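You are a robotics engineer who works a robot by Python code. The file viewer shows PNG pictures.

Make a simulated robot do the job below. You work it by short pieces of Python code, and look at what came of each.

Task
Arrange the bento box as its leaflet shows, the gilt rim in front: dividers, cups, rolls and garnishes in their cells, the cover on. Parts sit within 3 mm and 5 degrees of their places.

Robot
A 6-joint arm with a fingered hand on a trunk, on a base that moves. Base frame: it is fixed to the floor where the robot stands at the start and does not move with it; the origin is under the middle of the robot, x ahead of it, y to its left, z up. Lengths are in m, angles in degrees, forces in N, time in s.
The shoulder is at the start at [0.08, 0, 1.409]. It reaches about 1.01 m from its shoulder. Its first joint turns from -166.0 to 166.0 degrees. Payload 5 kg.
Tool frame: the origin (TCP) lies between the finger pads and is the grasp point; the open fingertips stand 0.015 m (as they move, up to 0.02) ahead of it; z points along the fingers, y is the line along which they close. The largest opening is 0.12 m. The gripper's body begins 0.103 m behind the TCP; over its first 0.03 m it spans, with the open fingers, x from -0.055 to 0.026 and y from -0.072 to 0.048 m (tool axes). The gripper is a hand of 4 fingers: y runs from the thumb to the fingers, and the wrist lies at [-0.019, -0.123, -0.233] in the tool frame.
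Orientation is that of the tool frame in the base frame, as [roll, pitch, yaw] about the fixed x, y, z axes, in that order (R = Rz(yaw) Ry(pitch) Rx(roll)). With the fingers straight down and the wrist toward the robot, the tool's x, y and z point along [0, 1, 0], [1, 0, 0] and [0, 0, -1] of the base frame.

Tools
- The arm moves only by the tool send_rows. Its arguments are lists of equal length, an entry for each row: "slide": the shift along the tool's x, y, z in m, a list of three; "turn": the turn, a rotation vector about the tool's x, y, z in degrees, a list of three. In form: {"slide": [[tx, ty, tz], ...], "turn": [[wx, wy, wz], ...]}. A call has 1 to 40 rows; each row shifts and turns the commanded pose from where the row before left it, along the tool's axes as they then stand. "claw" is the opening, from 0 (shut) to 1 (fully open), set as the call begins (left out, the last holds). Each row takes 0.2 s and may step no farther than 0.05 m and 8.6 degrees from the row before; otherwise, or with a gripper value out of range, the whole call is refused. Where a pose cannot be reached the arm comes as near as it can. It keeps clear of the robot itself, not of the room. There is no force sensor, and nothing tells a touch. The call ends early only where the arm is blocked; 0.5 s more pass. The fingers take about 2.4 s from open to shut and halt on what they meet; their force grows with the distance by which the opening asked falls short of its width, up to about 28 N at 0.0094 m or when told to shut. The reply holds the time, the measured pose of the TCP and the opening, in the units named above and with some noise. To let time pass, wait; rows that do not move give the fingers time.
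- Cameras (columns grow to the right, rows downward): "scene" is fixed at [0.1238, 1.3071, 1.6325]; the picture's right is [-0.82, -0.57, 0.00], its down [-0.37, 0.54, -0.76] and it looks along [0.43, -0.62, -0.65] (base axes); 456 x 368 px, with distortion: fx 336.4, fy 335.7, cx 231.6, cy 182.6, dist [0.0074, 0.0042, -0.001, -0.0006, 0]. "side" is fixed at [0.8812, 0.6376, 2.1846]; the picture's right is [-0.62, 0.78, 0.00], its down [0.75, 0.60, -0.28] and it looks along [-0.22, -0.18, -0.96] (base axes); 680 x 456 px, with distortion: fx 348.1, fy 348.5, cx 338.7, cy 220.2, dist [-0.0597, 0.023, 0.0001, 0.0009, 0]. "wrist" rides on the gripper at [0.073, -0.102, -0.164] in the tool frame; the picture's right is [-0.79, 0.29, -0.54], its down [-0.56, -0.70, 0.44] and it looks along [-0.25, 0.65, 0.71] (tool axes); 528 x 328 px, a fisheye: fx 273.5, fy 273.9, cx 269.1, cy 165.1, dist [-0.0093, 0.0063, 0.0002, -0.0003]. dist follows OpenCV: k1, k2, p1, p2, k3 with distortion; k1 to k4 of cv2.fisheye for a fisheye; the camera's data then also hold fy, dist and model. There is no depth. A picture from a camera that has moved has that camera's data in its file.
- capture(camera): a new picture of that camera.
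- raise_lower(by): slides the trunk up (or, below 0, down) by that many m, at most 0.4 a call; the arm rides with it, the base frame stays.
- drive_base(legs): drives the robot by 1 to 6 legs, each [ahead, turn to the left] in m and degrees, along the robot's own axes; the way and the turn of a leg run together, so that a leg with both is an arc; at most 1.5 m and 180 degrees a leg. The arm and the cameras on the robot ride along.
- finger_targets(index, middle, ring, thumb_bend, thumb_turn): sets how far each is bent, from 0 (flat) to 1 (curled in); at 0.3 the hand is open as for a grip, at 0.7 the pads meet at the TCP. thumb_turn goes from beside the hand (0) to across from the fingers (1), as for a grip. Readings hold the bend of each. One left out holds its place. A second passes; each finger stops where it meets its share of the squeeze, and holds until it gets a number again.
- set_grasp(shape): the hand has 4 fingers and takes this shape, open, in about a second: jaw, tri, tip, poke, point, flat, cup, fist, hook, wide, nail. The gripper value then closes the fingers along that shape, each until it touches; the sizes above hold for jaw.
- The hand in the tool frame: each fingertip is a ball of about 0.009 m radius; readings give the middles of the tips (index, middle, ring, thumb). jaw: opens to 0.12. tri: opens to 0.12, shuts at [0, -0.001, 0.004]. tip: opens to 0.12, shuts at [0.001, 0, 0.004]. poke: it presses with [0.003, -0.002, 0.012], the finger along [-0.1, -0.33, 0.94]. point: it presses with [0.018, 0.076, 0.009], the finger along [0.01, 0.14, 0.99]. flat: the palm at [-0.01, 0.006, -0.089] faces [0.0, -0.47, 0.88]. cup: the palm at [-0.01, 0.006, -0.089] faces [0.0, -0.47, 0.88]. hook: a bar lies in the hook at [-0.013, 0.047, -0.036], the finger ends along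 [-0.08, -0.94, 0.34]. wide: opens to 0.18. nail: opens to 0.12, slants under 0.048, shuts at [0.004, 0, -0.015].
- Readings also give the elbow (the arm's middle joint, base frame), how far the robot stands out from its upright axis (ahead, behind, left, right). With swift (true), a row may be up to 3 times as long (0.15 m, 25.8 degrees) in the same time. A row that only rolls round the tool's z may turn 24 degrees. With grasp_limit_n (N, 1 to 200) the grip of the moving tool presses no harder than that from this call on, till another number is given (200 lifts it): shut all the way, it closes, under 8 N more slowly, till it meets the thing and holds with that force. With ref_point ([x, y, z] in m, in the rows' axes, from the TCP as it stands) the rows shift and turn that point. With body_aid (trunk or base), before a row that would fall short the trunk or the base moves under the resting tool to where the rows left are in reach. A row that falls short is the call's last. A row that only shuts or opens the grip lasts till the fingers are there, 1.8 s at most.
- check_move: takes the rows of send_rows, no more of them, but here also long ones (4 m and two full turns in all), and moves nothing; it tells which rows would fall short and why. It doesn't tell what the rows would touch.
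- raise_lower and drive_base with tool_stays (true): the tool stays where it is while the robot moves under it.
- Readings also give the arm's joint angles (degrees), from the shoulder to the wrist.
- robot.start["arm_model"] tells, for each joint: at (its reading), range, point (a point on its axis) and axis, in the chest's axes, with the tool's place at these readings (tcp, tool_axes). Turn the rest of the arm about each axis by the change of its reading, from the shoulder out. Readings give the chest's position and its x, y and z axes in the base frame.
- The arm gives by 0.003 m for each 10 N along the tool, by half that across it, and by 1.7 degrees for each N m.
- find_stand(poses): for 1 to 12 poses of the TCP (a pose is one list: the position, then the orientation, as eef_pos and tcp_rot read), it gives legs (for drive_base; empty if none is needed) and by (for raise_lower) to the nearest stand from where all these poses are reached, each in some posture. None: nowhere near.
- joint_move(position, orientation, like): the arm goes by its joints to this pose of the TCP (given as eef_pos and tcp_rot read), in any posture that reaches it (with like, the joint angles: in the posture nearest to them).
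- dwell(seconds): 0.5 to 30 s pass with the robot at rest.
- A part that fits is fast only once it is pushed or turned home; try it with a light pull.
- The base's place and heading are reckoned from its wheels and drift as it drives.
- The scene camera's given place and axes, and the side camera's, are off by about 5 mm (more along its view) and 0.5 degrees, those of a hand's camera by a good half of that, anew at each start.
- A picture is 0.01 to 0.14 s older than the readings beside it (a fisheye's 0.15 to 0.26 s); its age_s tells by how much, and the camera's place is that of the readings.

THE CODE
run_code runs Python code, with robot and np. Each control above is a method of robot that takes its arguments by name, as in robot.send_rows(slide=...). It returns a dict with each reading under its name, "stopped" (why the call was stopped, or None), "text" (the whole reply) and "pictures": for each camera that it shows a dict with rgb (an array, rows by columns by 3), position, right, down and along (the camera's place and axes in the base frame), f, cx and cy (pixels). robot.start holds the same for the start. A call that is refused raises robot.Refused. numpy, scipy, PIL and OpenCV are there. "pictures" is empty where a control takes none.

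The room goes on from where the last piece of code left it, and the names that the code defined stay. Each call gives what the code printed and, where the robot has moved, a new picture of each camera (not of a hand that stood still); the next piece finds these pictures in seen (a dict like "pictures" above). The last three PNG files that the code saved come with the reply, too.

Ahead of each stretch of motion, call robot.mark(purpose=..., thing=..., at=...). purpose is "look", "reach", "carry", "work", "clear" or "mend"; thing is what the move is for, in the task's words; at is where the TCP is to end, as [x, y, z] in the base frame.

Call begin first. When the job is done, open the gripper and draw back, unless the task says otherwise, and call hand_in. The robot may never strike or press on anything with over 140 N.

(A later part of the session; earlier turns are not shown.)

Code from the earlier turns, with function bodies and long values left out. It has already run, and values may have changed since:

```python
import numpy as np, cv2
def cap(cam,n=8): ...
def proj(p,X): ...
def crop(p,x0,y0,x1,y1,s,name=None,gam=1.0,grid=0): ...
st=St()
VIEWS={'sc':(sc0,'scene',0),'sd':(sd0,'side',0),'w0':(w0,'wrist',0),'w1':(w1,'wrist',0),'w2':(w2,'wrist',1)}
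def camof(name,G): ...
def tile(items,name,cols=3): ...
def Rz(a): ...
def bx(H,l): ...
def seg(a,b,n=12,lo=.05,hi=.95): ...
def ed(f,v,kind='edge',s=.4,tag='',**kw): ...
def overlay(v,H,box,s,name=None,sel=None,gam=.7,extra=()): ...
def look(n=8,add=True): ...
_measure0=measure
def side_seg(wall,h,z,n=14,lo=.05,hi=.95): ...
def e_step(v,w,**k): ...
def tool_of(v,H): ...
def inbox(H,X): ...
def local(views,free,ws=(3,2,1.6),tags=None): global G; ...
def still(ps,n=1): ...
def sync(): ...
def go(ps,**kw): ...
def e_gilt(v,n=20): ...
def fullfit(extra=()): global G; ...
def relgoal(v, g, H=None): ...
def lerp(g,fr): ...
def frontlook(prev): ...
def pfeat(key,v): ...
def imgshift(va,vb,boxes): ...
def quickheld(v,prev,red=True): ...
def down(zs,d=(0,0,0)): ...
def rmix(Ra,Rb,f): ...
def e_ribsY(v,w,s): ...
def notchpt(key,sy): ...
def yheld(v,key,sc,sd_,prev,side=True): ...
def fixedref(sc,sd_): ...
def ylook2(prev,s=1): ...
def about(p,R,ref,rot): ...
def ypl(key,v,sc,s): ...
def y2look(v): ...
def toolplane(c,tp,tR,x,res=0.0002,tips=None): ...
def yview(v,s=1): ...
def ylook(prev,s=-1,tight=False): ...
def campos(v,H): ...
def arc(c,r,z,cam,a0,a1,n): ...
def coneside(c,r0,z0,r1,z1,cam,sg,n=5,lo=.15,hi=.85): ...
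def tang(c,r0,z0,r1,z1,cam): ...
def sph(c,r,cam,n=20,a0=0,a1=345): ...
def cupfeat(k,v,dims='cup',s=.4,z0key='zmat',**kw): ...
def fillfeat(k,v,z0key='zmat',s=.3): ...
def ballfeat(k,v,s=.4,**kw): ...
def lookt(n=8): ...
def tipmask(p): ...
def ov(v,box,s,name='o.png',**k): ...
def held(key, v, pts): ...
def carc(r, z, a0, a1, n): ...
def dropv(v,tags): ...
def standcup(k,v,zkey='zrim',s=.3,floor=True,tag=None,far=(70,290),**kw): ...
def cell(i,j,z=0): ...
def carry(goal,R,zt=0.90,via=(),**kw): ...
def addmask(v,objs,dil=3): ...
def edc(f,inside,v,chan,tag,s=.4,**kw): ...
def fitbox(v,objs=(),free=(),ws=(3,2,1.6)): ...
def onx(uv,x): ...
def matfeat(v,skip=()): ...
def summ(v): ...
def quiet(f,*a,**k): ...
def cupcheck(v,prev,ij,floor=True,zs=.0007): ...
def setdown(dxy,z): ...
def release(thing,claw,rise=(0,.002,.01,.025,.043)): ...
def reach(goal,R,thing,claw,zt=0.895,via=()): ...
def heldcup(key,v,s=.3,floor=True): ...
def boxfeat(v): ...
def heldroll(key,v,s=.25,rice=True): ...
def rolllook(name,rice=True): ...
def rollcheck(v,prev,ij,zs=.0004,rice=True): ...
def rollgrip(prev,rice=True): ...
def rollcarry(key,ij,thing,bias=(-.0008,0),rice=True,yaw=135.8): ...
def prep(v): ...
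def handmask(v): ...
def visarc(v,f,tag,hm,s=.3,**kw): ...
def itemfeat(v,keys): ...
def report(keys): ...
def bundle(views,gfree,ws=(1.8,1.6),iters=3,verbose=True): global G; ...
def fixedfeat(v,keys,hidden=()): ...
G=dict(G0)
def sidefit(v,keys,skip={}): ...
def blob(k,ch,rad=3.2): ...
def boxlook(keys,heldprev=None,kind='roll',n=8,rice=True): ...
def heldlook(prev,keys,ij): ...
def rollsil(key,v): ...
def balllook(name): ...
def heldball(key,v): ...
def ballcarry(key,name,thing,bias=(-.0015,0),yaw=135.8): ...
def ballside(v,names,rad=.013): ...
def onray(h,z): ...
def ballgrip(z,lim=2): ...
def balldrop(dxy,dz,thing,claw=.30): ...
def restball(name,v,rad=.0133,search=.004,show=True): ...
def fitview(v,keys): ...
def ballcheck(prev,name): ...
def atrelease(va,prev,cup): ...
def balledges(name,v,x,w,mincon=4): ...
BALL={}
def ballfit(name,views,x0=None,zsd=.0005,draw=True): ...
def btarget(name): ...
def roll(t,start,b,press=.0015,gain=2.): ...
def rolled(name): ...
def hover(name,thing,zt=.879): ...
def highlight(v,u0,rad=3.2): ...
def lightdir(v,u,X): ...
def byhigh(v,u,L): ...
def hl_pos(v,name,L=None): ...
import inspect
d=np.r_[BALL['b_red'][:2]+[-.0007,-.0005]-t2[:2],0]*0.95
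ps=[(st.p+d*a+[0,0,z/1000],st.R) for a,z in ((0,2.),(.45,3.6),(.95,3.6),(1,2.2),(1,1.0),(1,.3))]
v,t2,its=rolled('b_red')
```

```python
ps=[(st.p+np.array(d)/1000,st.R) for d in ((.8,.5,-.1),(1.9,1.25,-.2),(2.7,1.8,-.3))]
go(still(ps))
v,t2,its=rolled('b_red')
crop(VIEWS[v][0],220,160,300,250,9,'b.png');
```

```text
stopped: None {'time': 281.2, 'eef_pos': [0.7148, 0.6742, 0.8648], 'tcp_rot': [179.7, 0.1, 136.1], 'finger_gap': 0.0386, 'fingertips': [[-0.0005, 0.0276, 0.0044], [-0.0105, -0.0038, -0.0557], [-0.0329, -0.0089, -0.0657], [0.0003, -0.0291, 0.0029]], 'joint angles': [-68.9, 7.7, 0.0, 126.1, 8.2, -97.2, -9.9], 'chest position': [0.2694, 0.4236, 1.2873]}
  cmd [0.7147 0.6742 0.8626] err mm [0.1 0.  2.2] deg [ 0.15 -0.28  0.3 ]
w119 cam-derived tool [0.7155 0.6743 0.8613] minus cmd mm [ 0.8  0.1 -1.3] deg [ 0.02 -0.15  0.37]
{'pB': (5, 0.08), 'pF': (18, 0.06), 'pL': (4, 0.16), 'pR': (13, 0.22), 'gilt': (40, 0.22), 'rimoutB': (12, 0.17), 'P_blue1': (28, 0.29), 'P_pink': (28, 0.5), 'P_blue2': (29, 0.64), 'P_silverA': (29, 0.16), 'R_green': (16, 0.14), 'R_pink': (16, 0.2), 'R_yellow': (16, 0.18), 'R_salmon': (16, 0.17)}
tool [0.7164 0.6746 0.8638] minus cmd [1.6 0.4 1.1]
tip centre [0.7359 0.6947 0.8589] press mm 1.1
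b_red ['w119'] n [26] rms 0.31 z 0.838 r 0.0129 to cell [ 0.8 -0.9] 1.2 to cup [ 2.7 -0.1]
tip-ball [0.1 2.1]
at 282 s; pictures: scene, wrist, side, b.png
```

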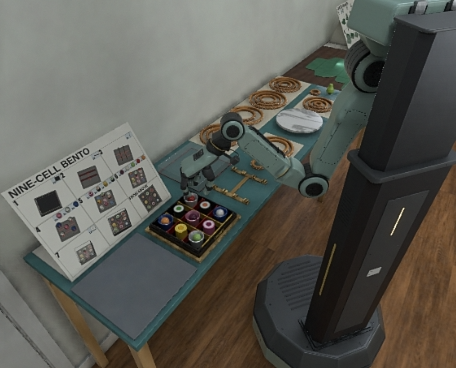

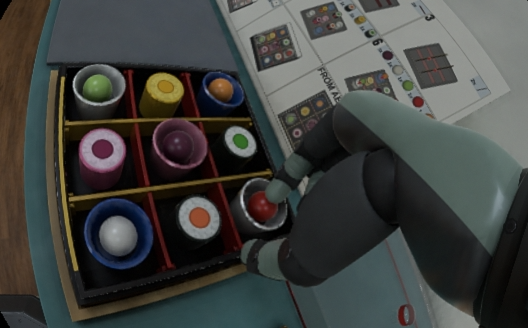

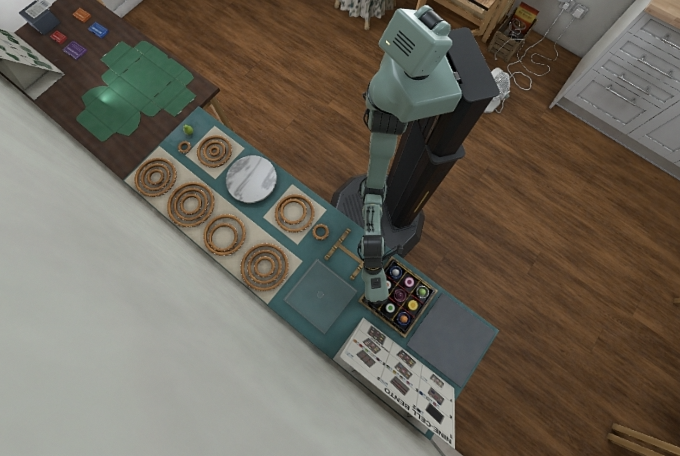

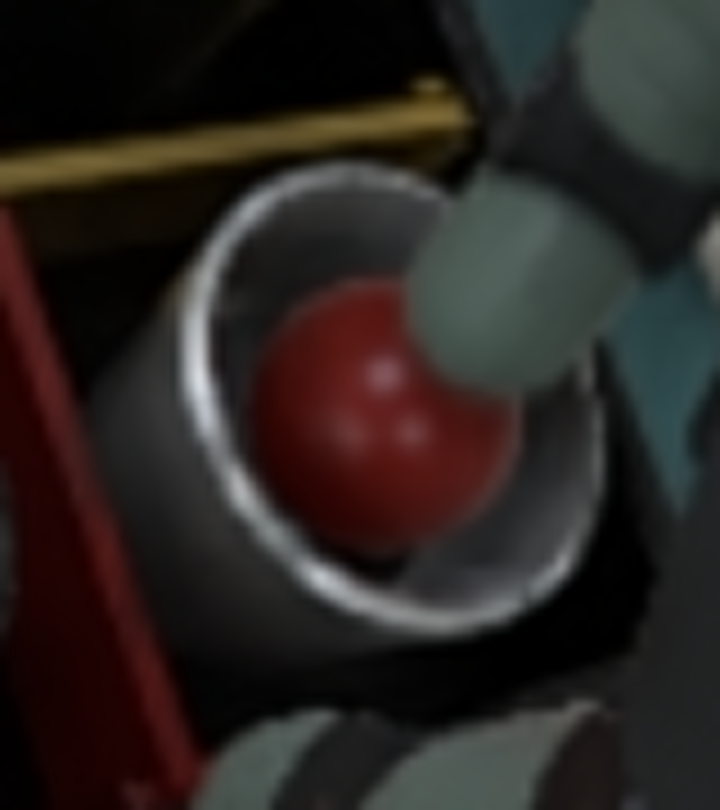

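```python
robot.mark(purpose='clear',thing='red garnish',at=[0.7134,0.6742,0.873])
ps=[(st.p+np.array(d)/1000,st.R) for d in ((-.6,0,0),(-1.1,0,.2),(-1.3,0,.5),(-1.3,0,.9),(-1.3,0,1.4),(-1.3,0,2.0),(-1.3,0,2.8),(-1.3,0,4),(-1.3,0,6.5),(-1.3,0,10))]
go(still(ps))
v,t2,its=rolled('b_red'); print(hl_pos(v,'b_red'))
crop(VIEWS[v][0],220,160,300,250,9,'b.png');
```

```text
stopped: None {'time': 284.0, 'eef_pos': [0.7132, 0.6754, 0.8727], 'tcp_rot': [-179.9, 0.1, 136.0], 'finger_gap': 0.0378, 'fingertips': [[-0.0005, 0.0276, 0.0044], [-0.0105, -0.0038, -0.0557], [-0.0329, -0.0089, -0.0657], [0.0003, -0.0291, 0.0029]], 'joint angles': [-69.2, 8.5, 0.0, 127.0, 8.0, -99.1, -9.5], 'chest position': [0.2699, 0.4239, 1.2873]}
  cmd [0.7134 0.6742 0.8726] err mm [-0.2  1.2  0.1] deg [-0.14 -0.    0.2 ]
w120 cam-derived tool [0.7129 0.6753 0.8715] minus cmd mm [-0.5  1.2 -1.1] deg [-0.05 -0.15  0.38]
{'pB': (6, 0.07), 'pF': (18, 0.08), 'pL': (4, 0.11), 'pR': (12, 0.25), 'gilt': (40, 0.21), 'rimoutB': (11, 0.18), 'P_blue1': (29, 0.4), 'P_pink': (27, 0.56), 'P_blue2': (29, 0.64), 'P_silverA': (29, 0.19), 'R_green': (16, 0.2), 'R_pink': (16, 0.21), 'R_yellow': (16, 0.2), 'R_salmon': (16, 0.16)}
tool [0.7143 0.6751 0.8715] minus cmd [ 0.9  0.9 -1.2]
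tip centre [0.7339 0.6951 0.8665] press mm -6.5
b_red ['w120'] n [23] rms 0.32 z 0.838 r 0.0127 to cell [-1.4 -1.6] 2.1 to cup [ 0.5 -0.9]
tip-ball [0.2 3.3]
[-2.  -1.4]
at 284 s; pictures: scene, wrist, side, b.png
```

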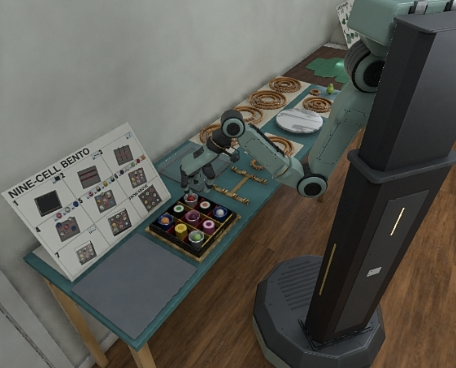

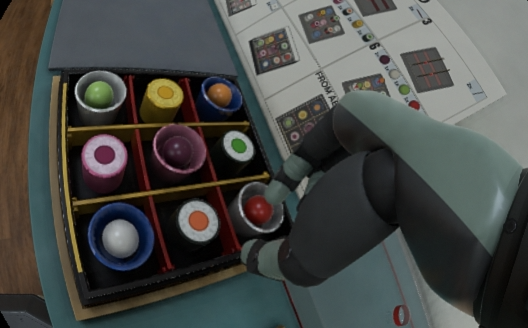

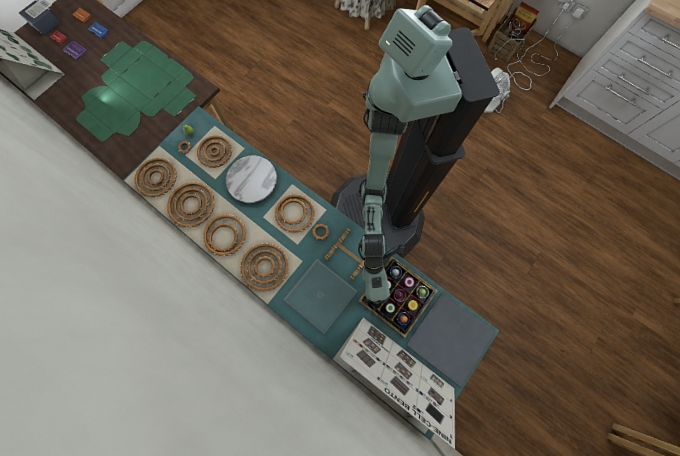

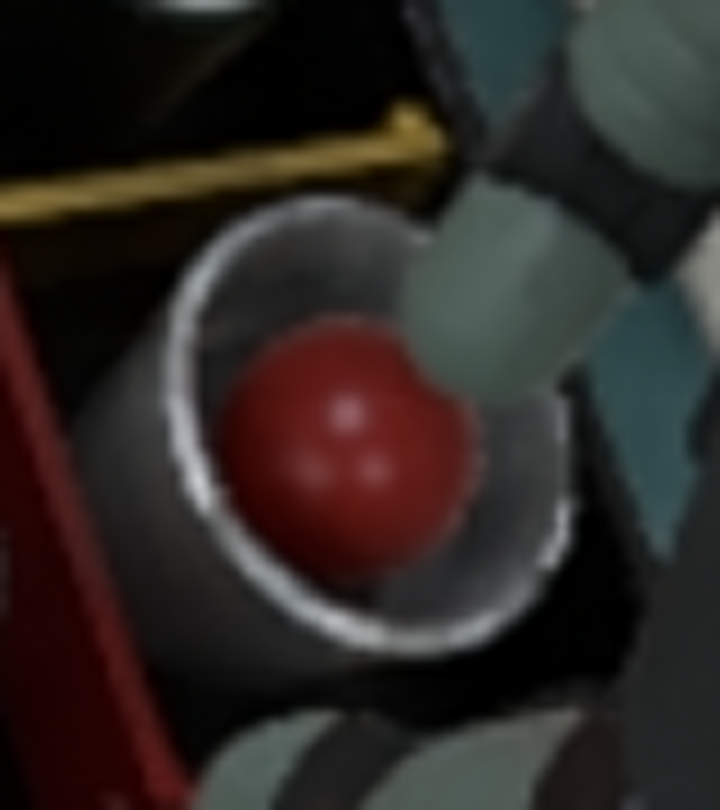

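```python
VIEWS['s_c0']=(cap('side',24),'side',0); VIEWS['c_c0']=(cap('scene',24),'scene',0)
a=crop(VIEWS['s_c0'][0],275,250,370,345,9,'a.png',grid=10)
crop(VIEWS['w120'][0],270,200,470,328,5,'b.png',grid=20)
crop(VIEWS['c_c0'][0],140,120,250,230,8,'c.png',grid=10)
print(G.keys()); 
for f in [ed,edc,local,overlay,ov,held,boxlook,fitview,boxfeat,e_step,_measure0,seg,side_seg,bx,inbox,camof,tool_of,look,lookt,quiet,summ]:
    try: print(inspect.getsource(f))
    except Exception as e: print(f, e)
```

```text
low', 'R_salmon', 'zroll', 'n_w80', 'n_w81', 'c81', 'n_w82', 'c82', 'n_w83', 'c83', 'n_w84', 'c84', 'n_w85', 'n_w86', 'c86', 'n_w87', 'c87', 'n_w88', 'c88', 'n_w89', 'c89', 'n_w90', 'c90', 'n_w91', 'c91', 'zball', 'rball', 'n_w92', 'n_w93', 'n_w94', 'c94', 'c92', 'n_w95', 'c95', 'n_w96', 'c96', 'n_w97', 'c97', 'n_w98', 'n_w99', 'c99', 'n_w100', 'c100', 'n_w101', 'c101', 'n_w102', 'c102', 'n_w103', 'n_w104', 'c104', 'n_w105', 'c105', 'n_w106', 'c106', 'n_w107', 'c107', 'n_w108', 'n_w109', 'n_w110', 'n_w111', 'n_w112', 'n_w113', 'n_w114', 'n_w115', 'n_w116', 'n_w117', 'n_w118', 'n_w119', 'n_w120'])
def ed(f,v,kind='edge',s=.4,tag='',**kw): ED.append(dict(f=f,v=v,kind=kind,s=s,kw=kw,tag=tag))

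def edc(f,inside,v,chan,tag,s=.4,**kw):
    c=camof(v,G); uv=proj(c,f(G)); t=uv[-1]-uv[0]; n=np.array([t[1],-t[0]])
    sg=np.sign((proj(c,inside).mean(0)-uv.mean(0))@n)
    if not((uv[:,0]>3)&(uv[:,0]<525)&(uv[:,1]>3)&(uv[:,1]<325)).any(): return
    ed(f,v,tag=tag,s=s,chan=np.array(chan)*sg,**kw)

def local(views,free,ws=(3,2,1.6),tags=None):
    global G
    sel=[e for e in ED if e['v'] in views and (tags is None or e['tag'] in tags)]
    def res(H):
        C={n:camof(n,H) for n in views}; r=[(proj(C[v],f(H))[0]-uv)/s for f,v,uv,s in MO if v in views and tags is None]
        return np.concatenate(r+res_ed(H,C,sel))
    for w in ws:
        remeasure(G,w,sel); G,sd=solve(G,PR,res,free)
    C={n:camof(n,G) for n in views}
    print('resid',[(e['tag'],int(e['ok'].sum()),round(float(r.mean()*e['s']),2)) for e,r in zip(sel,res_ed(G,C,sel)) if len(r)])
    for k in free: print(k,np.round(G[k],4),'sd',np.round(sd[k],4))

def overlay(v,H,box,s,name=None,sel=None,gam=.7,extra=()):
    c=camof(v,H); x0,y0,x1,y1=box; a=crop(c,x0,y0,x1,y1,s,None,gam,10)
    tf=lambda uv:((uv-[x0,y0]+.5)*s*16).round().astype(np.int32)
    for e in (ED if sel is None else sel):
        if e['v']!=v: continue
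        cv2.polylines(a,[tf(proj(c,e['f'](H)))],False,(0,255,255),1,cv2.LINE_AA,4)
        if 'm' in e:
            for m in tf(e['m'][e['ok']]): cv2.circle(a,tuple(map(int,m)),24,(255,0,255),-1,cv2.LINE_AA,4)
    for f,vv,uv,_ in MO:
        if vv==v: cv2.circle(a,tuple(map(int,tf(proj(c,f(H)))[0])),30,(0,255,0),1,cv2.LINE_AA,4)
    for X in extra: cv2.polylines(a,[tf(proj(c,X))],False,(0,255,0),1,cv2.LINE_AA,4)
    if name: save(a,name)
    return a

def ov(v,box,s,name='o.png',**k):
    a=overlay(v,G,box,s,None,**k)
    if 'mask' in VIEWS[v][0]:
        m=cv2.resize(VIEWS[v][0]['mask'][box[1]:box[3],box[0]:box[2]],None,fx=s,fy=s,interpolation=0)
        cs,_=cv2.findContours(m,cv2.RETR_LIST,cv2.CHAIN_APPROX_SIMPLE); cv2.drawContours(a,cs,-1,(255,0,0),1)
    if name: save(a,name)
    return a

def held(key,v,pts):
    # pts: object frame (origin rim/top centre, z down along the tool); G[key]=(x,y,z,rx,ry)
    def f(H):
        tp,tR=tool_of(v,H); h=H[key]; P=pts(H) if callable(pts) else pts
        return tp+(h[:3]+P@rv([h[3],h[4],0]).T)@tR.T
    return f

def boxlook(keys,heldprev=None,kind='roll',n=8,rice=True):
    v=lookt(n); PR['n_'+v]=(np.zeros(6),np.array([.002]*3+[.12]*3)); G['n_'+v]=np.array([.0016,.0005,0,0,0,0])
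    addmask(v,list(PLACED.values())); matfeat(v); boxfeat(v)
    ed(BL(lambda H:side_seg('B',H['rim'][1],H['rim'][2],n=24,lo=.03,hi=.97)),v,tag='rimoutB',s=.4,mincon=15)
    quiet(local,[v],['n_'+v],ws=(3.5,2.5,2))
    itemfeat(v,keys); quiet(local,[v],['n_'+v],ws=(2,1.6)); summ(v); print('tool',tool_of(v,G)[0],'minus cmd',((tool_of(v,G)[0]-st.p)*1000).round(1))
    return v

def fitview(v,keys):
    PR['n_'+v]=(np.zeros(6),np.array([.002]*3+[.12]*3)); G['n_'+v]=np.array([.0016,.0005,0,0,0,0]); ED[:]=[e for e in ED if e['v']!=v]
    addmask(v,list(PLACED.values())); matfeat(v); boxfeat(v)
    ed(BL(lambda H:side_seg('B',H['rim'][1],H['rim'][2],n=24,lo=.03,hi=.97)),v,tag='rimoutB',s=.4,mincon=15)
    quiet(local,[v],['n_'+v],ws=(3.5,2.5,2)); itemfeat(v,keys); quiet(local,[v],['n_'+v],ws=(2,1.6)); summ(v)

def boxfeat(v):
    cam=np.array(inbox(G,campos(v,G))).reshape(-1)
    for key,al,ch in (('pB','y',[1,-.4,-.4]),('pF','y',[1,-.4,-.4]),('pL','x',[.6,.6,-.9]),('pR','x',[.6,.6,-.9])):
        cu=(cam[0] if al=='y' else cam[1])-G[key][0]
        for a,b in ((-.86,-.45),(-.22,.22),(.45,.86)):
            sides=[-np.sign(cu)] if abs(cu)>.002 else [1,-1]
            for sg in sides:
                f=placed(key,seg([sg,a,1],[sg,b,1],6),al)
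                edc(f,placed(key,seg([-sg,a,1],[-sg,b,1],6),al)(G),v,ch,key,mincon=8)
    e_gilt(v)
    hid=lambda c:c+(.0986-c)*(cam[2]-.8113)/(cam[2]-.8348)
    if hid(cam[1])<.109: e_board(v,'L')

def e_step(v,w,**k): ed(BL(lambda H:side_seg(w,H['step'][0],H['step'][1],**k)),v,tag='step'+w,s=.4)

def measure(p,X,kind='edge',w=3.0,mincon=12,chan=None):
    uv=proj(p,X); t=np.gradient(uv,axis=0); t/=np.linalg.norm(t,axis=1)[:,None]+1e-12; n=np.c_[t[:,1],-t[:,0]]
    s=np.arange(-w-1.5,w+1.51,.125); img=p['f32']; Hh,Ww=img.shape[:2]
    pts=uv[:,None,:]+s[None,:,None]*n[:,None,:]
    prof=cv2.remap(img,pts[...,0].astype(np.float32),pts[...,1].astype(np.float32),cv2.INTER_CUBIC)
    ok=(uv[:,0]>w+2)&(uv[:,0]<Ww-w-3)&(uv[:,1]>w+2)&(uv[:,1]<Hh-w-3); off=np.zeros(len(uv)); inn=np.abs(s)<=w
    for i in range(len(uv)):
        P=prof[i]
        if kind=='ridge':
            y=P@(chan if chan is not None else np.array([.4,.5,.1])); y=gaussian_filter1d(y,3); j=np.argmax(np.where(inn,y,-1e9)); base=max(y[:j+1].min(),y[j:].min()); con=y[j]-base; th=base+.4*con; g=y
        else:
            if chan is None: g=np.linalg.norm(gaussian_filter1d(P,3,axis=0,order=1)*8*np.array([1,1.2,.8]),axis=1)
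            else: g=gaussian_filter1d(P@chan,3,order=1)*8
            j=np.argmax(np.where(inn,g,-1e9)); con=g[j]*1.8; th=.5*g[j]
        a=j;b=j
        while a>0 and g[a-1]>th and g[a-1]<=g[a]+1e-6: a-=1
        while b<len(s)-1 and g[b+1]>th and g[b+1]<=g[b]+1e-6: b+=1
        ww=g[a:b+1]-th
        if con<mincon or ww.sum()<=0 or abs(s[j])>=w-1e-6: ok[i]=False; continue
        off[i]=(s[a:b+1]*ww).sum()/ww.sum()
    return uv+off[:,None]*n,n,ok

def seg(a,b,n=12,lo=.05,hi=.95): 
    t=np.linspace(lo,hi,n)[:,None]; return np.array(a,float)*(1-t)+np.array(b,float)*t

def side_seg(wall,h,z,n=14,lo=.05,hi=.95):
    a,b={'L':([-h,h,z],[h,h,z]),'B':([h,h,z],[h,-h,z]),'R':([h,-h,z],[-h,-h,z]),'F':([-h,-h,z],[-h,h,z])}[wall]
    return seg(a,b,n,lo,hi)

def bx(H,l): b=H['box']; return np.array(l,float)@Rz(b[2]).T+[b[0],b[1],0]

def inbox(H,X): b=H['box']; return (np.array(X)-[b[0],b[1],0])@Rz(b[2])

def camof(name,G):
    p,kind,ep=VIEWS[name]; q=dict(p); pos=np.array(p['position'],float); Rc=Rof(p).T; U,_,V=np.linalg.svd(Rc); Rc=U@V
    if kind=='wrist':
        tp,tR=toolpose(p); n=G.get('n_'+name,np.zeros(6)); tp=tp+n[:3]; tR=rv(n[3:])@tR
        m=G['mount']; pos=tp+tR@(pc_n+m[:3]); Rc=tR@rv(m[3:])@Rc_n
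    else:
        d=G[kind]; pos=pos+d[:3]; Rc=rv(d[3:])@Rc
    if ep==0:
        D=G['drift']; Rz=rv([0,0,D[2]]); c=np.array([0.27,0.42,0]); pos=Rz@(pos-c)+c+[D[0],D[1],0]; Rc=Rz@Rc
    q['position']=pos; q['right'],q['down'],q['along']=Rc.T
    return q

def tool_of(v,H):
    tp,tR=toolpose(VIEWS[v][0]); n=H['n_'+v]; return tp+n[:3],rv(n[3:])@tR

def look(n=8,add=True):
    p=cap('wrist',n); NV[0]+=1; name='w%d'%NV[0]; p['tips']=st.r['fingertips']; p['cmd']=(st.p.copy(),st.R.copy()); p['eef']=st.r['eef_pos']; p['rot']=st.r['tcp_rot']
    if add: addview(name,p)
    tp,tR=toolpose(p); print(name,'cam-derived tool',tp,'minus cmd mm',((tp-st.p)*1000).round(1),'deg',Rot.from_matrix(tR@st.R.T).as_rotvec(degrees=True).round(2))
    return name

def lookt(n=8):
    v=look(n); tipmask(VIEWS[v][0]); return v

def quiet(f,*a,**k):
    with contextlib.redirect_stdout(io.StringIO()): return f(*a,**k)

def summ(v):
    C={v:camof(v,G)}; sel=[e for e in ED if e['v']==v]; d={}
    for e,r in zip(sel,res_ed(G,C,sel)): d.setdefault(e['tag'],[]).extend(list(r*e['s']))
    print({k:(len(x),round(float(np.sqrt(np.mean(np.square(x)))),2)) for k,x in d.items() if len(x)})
at 284 s; pictures: a.png, b.png, c.png
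```

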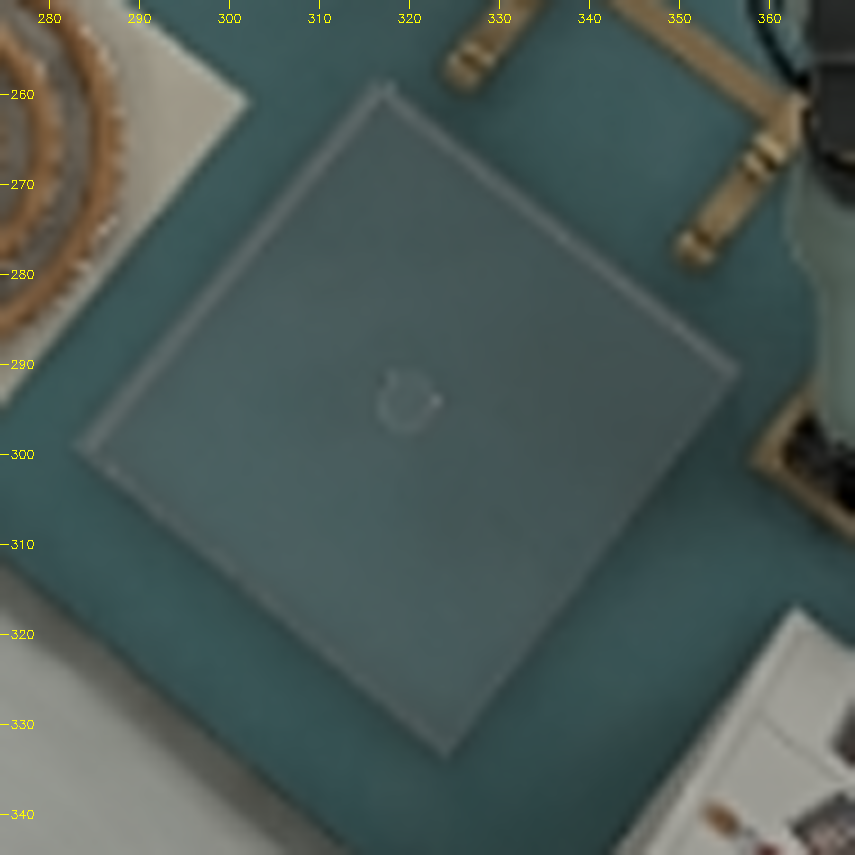

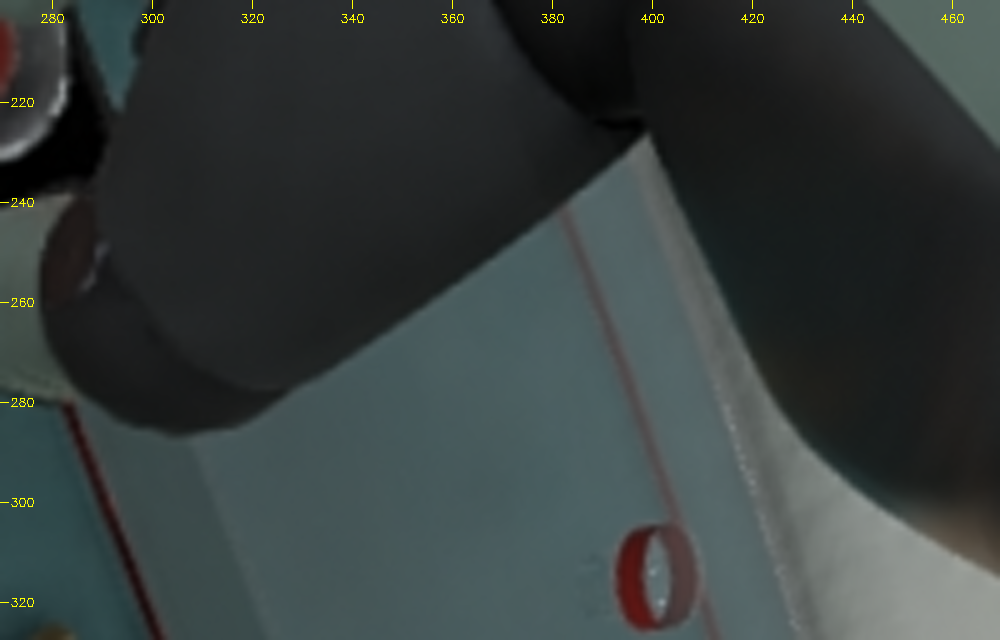

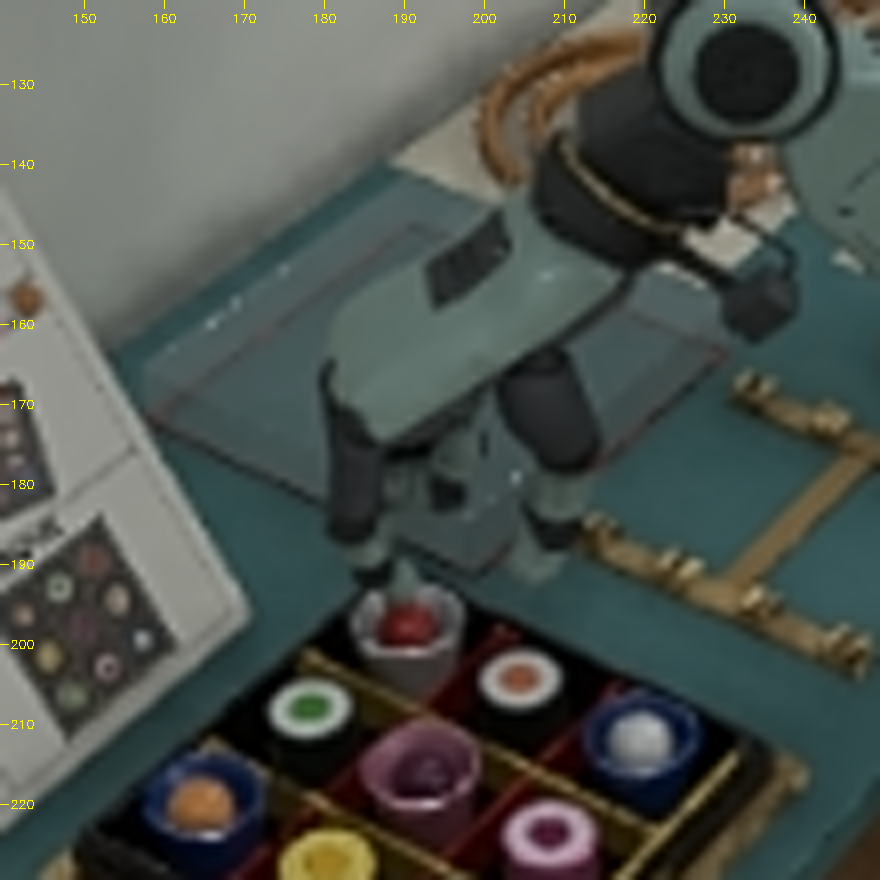

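```python
K=np.array([[.861,.519,.855]])
good=[]
for v,(p,kind,ep) in VIEWS.items():
    if kind!='wrist': continue
    c=camof(v,G); u=proj(c,K)[0]
    if 12<u[0]<516 and 12<u[1]<316:
        m=p.get('mask'); mk=None if m is None else m[int(u[1]),int(u[0])]
        good.append((v,u.round(0),mk,np.linalg.norm(c['position']-K[0]).round(3),c['position'].round(2),'n_'+v in G))
for g in good: print(g)
```

```text
('w0', array([261.,  65.]), None, np.float64(0.669), array([0.29, 0.53, 1.2 ]), True)
('w1', array([379.,  71.]), None, np.float64(0.889), array([0.04, 0.28, 1.08]), True)
('w2', array([318.,  98.]), None, np.float64(0.476), array([0.46, 0.63, 1.08]), True)
('w3', array([312.,  62.]), None, np.float64(0.415), array([0.49, 0.58, 1.02]), True)
('w4', array([326.,  48.]), None, np.float64(0.403), array([0.49, 0.58, 0.99]), True)
('w5', array([412., 212.]), None, np.float64(0.446), array([0.6 , 0.83, 1.03]), True)
('w6', array([414., 216.]), None, np.float64(0.442), array([0.59, 0.83, 1.01]), True)
('w7', array([418., 213.]), None, np.float64(0.441), array([0.59, 0.83, 1.01]), True)
('w8', array([420., 212.]), None, np.float64(0.439), array([0.59, 0.83, 1.  ]), True)
('w9', array([428., 208.]), None, np.float64(0.434), array([0.59, 0.83, 0.99]), True)
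('w10', array([301.,  84.]), None, np.float64(0.377), array([0.52, 0.58, 1.01]), True)
('w11', array([301.,  81.]), None, np.float64(0.374), array([0.52, 0.58, 1.01]), True)
('w12', array([314.,  70.]), None, np.float64(0.37), array([0.52, 0.58, 0.99]), True)
('w13', array([409., 186.]), None, np.float64(0.485), array([0.53, 0.83, 1.02]), True)
('w14', array([404., 182.]), None, np.float64(0.488), array([0.52, 0.83, 1.01]), True)
('w15', array([410., 179.]), None, np.float64(0.483), array([0.52, 0.83, 1.  ]), True)
('w16', array([416., 174.]), None, np.float64(0.481), array([0.52, 0.83, 0.99]), True)
('w17', array([312.,  81.]), None, np.float64(0.328), array([0.56, 0.58, 0.98]), True)
('w25', array([291., 114.]), None, np.float64(0.298), array([0.6 , 0.58, 0.98]), True)
('w26', array([300., 105.]), None, np.float64(0.297), array([0.59, 0.58, 0.97]), True)
('w47', array([442., 283.]), np.uint8(1), np.float64(0.438), array([0.48, 0.67, 1.02]), True)
('w48', array([445., 283.]), np.uint8(1), np.float64(0.434), array([0.48, 0.67, 1.01]), True)
('w49', array([421., 290.]), np.uint8(1), np.float64(0.45), array([0.48, 0.67, 1.05]), True)
('w77', array([431., 309.]), np.uint8(0), np.float64(0.382), array([0.55, 0.67, 1.01]), True)
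('w78', array([436., 307.]), np.uint8(1), np.float64(0.382), array([0.55, 0.67, 1.01]), True)
('w79', array([408., 312.]), np.uint8(0), np.float64(0.399), array([0.55, 0.67, 1.05]), True)
('w80', array([408., 312.]), np.uint8(0), np.float64(0.399), array([0.55, 0.67, 1.05]), True)
('w81', array([434., 314.]), np.uint8(0), np.float64(0.38), array([0.55, 0.66, 1.01]), True)
('w82', array([435., 313.]), np.uint8(0), np.float64(0.38), array([0.55, 0.66, 1.01]), True)
('w101', array([433., 289.]), np.uint8(1), np.float64(0.441), array([0.49, 0.67, 1.03]), True)
('w102', array([438., 288.]), np.uint8(1), np.float64(0.44), array([0.48, 0.67, 1.02]), True)
('w103', array([421., 292.]), np.uint8(0), np.float64(0.453), array([0.48, 0.67, 1.05]), True)
('w114', array([402., 311.]), np.uint8(0), np.float64(0.355), array([0.58, 0.65, 1.03]), True)
('w115', array([405., 313.]), np.uint8(0), np.float64(0.347), array([0.59, 0.65, 1.03]), True)
('w116', array([404., 314.]), np.uint8(0), np.float64(0.345), array([0.59, 0.65, 1.03]), True)
('w118', array([406., 312.]), np.uint8(0), np.float64(0.35), array([0.59, 0.65, 1.03]), True)
('w119', array([405., 314.]), np.uint8(0), np.float64(0.347), array([0.59, 0.65, 1.03]), True)
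('w120', array([400., 315.]), np.uint8(0), np.float64(0.353), array([0.59, 0.65, 1.03]), True)
at 284 s; pictures: none, as the robot has not moved
```

```python
G['cov']=np.array([.861,.519,.8]); G['covd']=np.array([.1023,.8016+.001,.837]); G['knob']=np.array([.013,.851,.859])
def cv_(H,l): b=H['cov']; return np.array(l,float)@Rz(b[2]).T+[b[0],b[1],0]
def circ(r,z,n=40,a0=0,a1=360): a=np.radians(np.linspace(a0,a1,n)); return np.c_[r*np.cos(a),r*np.sin(a),np.full(n,z)]
def covlines(H):
    h,z0,z1=H['covd']; r,k0,k1=H['knob']
    return [cv_(H,side_seg(w,h,z,lo=0,hi=1)) for w in 'LBRF' for z in (z0,z1)]+[cv_(H,circ(r,z)) for z in (k0,k1)]
for i,v in enumerate(['w25','w17','w2']):
    c=camof(v,G); u=np.vstack([proj(c,X) for X in covlines(G)]); lo=np.maximum(u.min(0)-10,0).astype(int); hi=np.minimum(u.max(0)+10,[528,328]).astype(int)
    a=overlay(v,G,(lo[0],lo[1],hi[0],hi[1]),4,None,sel=[],extra=covlines(G)); b_=crop(c,lo[0],lo[1],hi[0],hi[1],4,None,.7,20)
    tile([a,b_],'o%d.png'%i,cols=2)
```

```text
at 284 s; pictures: o0.png, o1.png, o2.png
```

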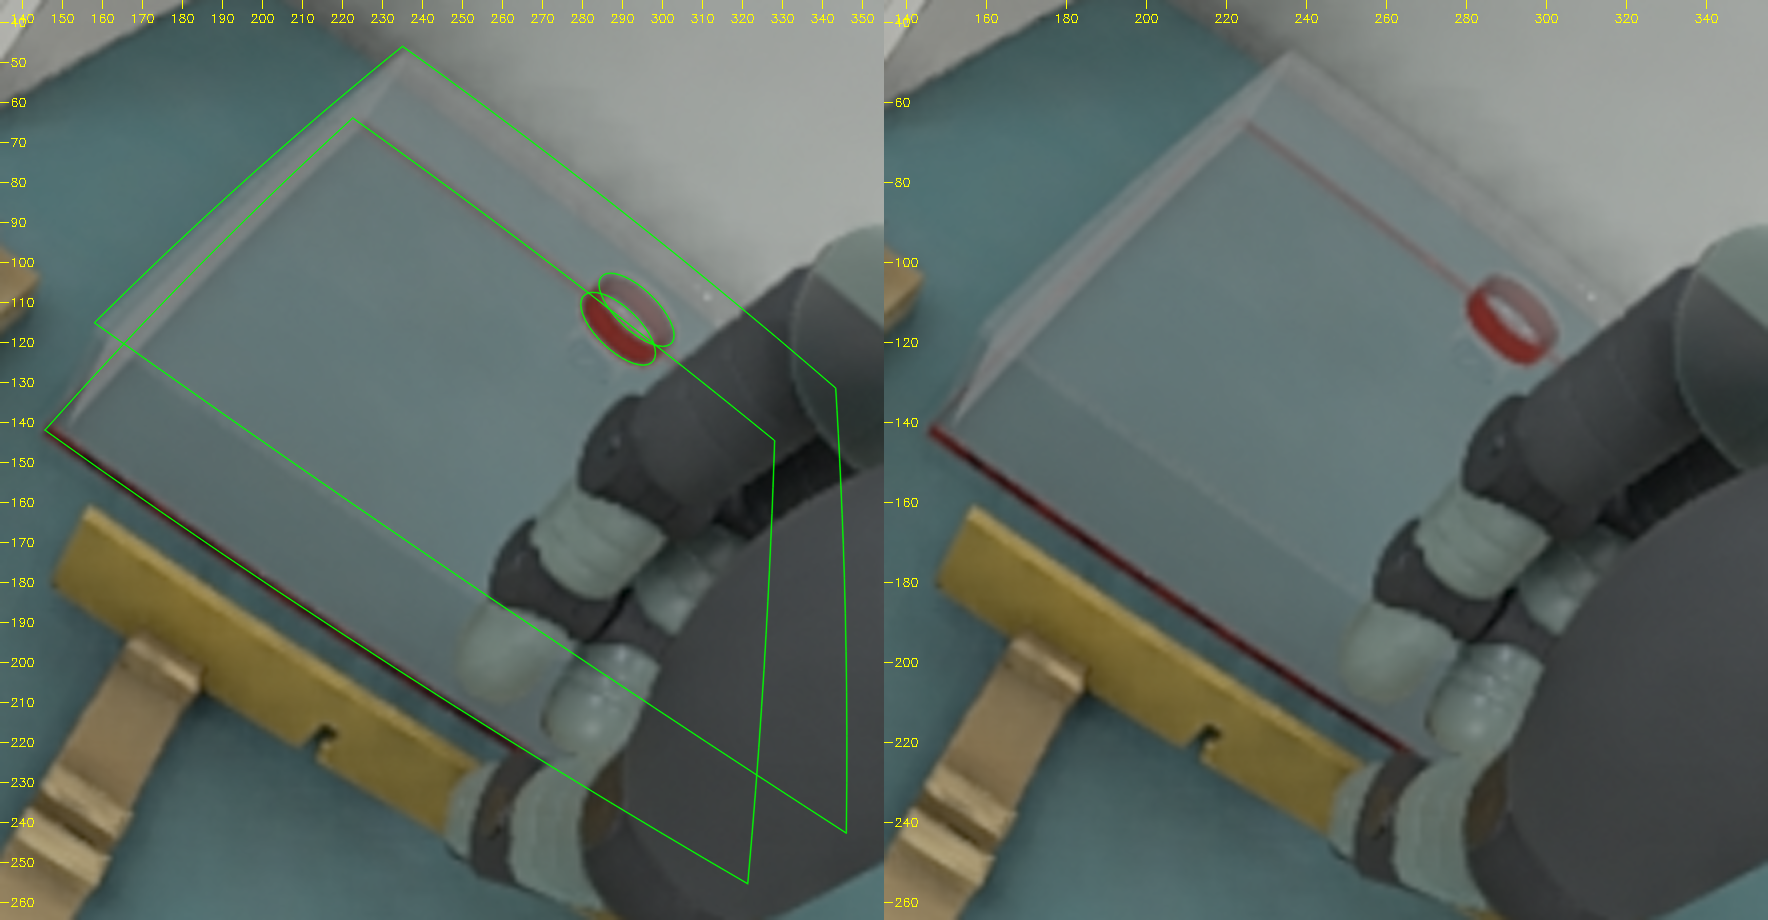

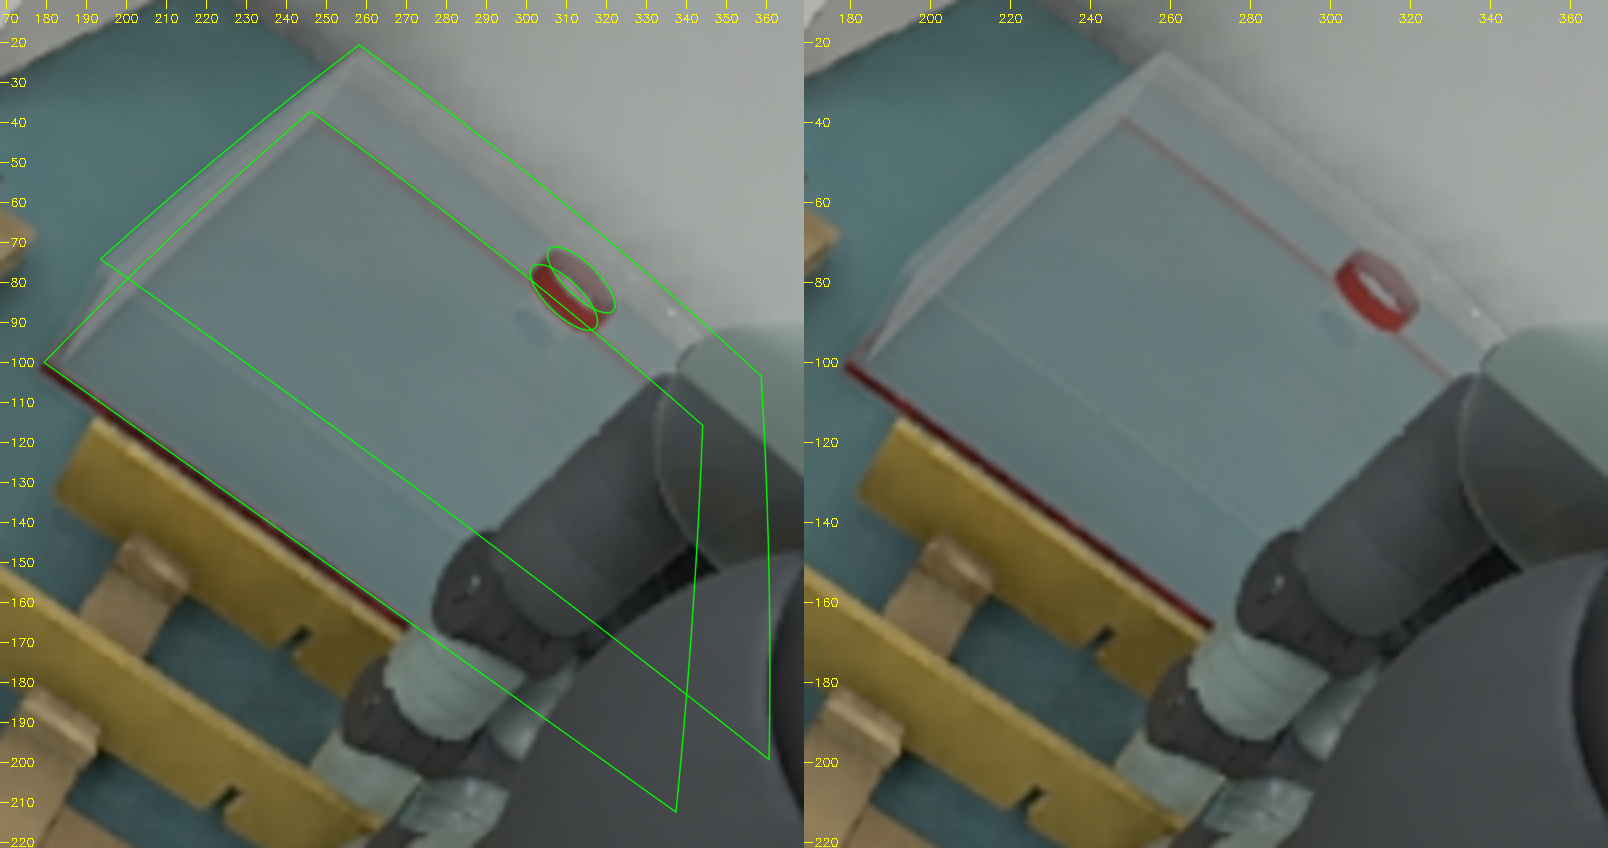

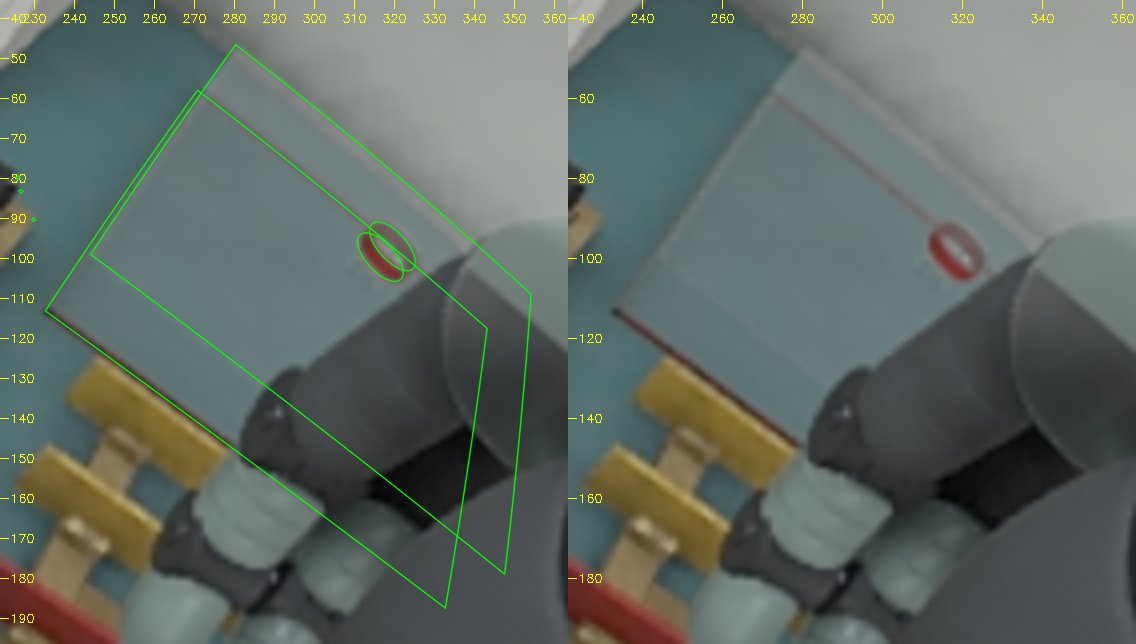

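```python
def enh(v,box,s):
    x0,y0,x1,y1=box; a=cv2.resize(VIEWS[v][0]['f32'][y0:y1,x0:x1],None,fx=s,fy=s,interpolation=cv2.INTER_CUBIC); m=np.median(a.reshape(-1,3),0)
    return np.clip(128+(a-m)*5,0,255).astype(np.uint8)
its=[]
for v in ['w25','w26','w17','w120']:
    u=proj(camof(v,G),np.array([[.861,.519,.848]]))[0].astype(int); box=(u[0]-24,min(u[1]-24,280),u[0]+24,min(u[1]+24,328))
    its.append(enh(v,box,10))
for v in ['w25','w26','w17','w120']:
    u=proj(camof(v,G),np.array([[.861,.519,.848]]))[0].astype(int); box=(u[0]-24,min(u[1]-24,280),u[0]+24,min(u[1]+24,328))
    its.append(overlay(v,G,box,10,None,sel=[],extra=covlines(G)[-2:]+[cv_(G,circ(.006,.836))]))
tile(its,'o.png',cols=4)
```

```text
at 284 s; pictures: o.png
```

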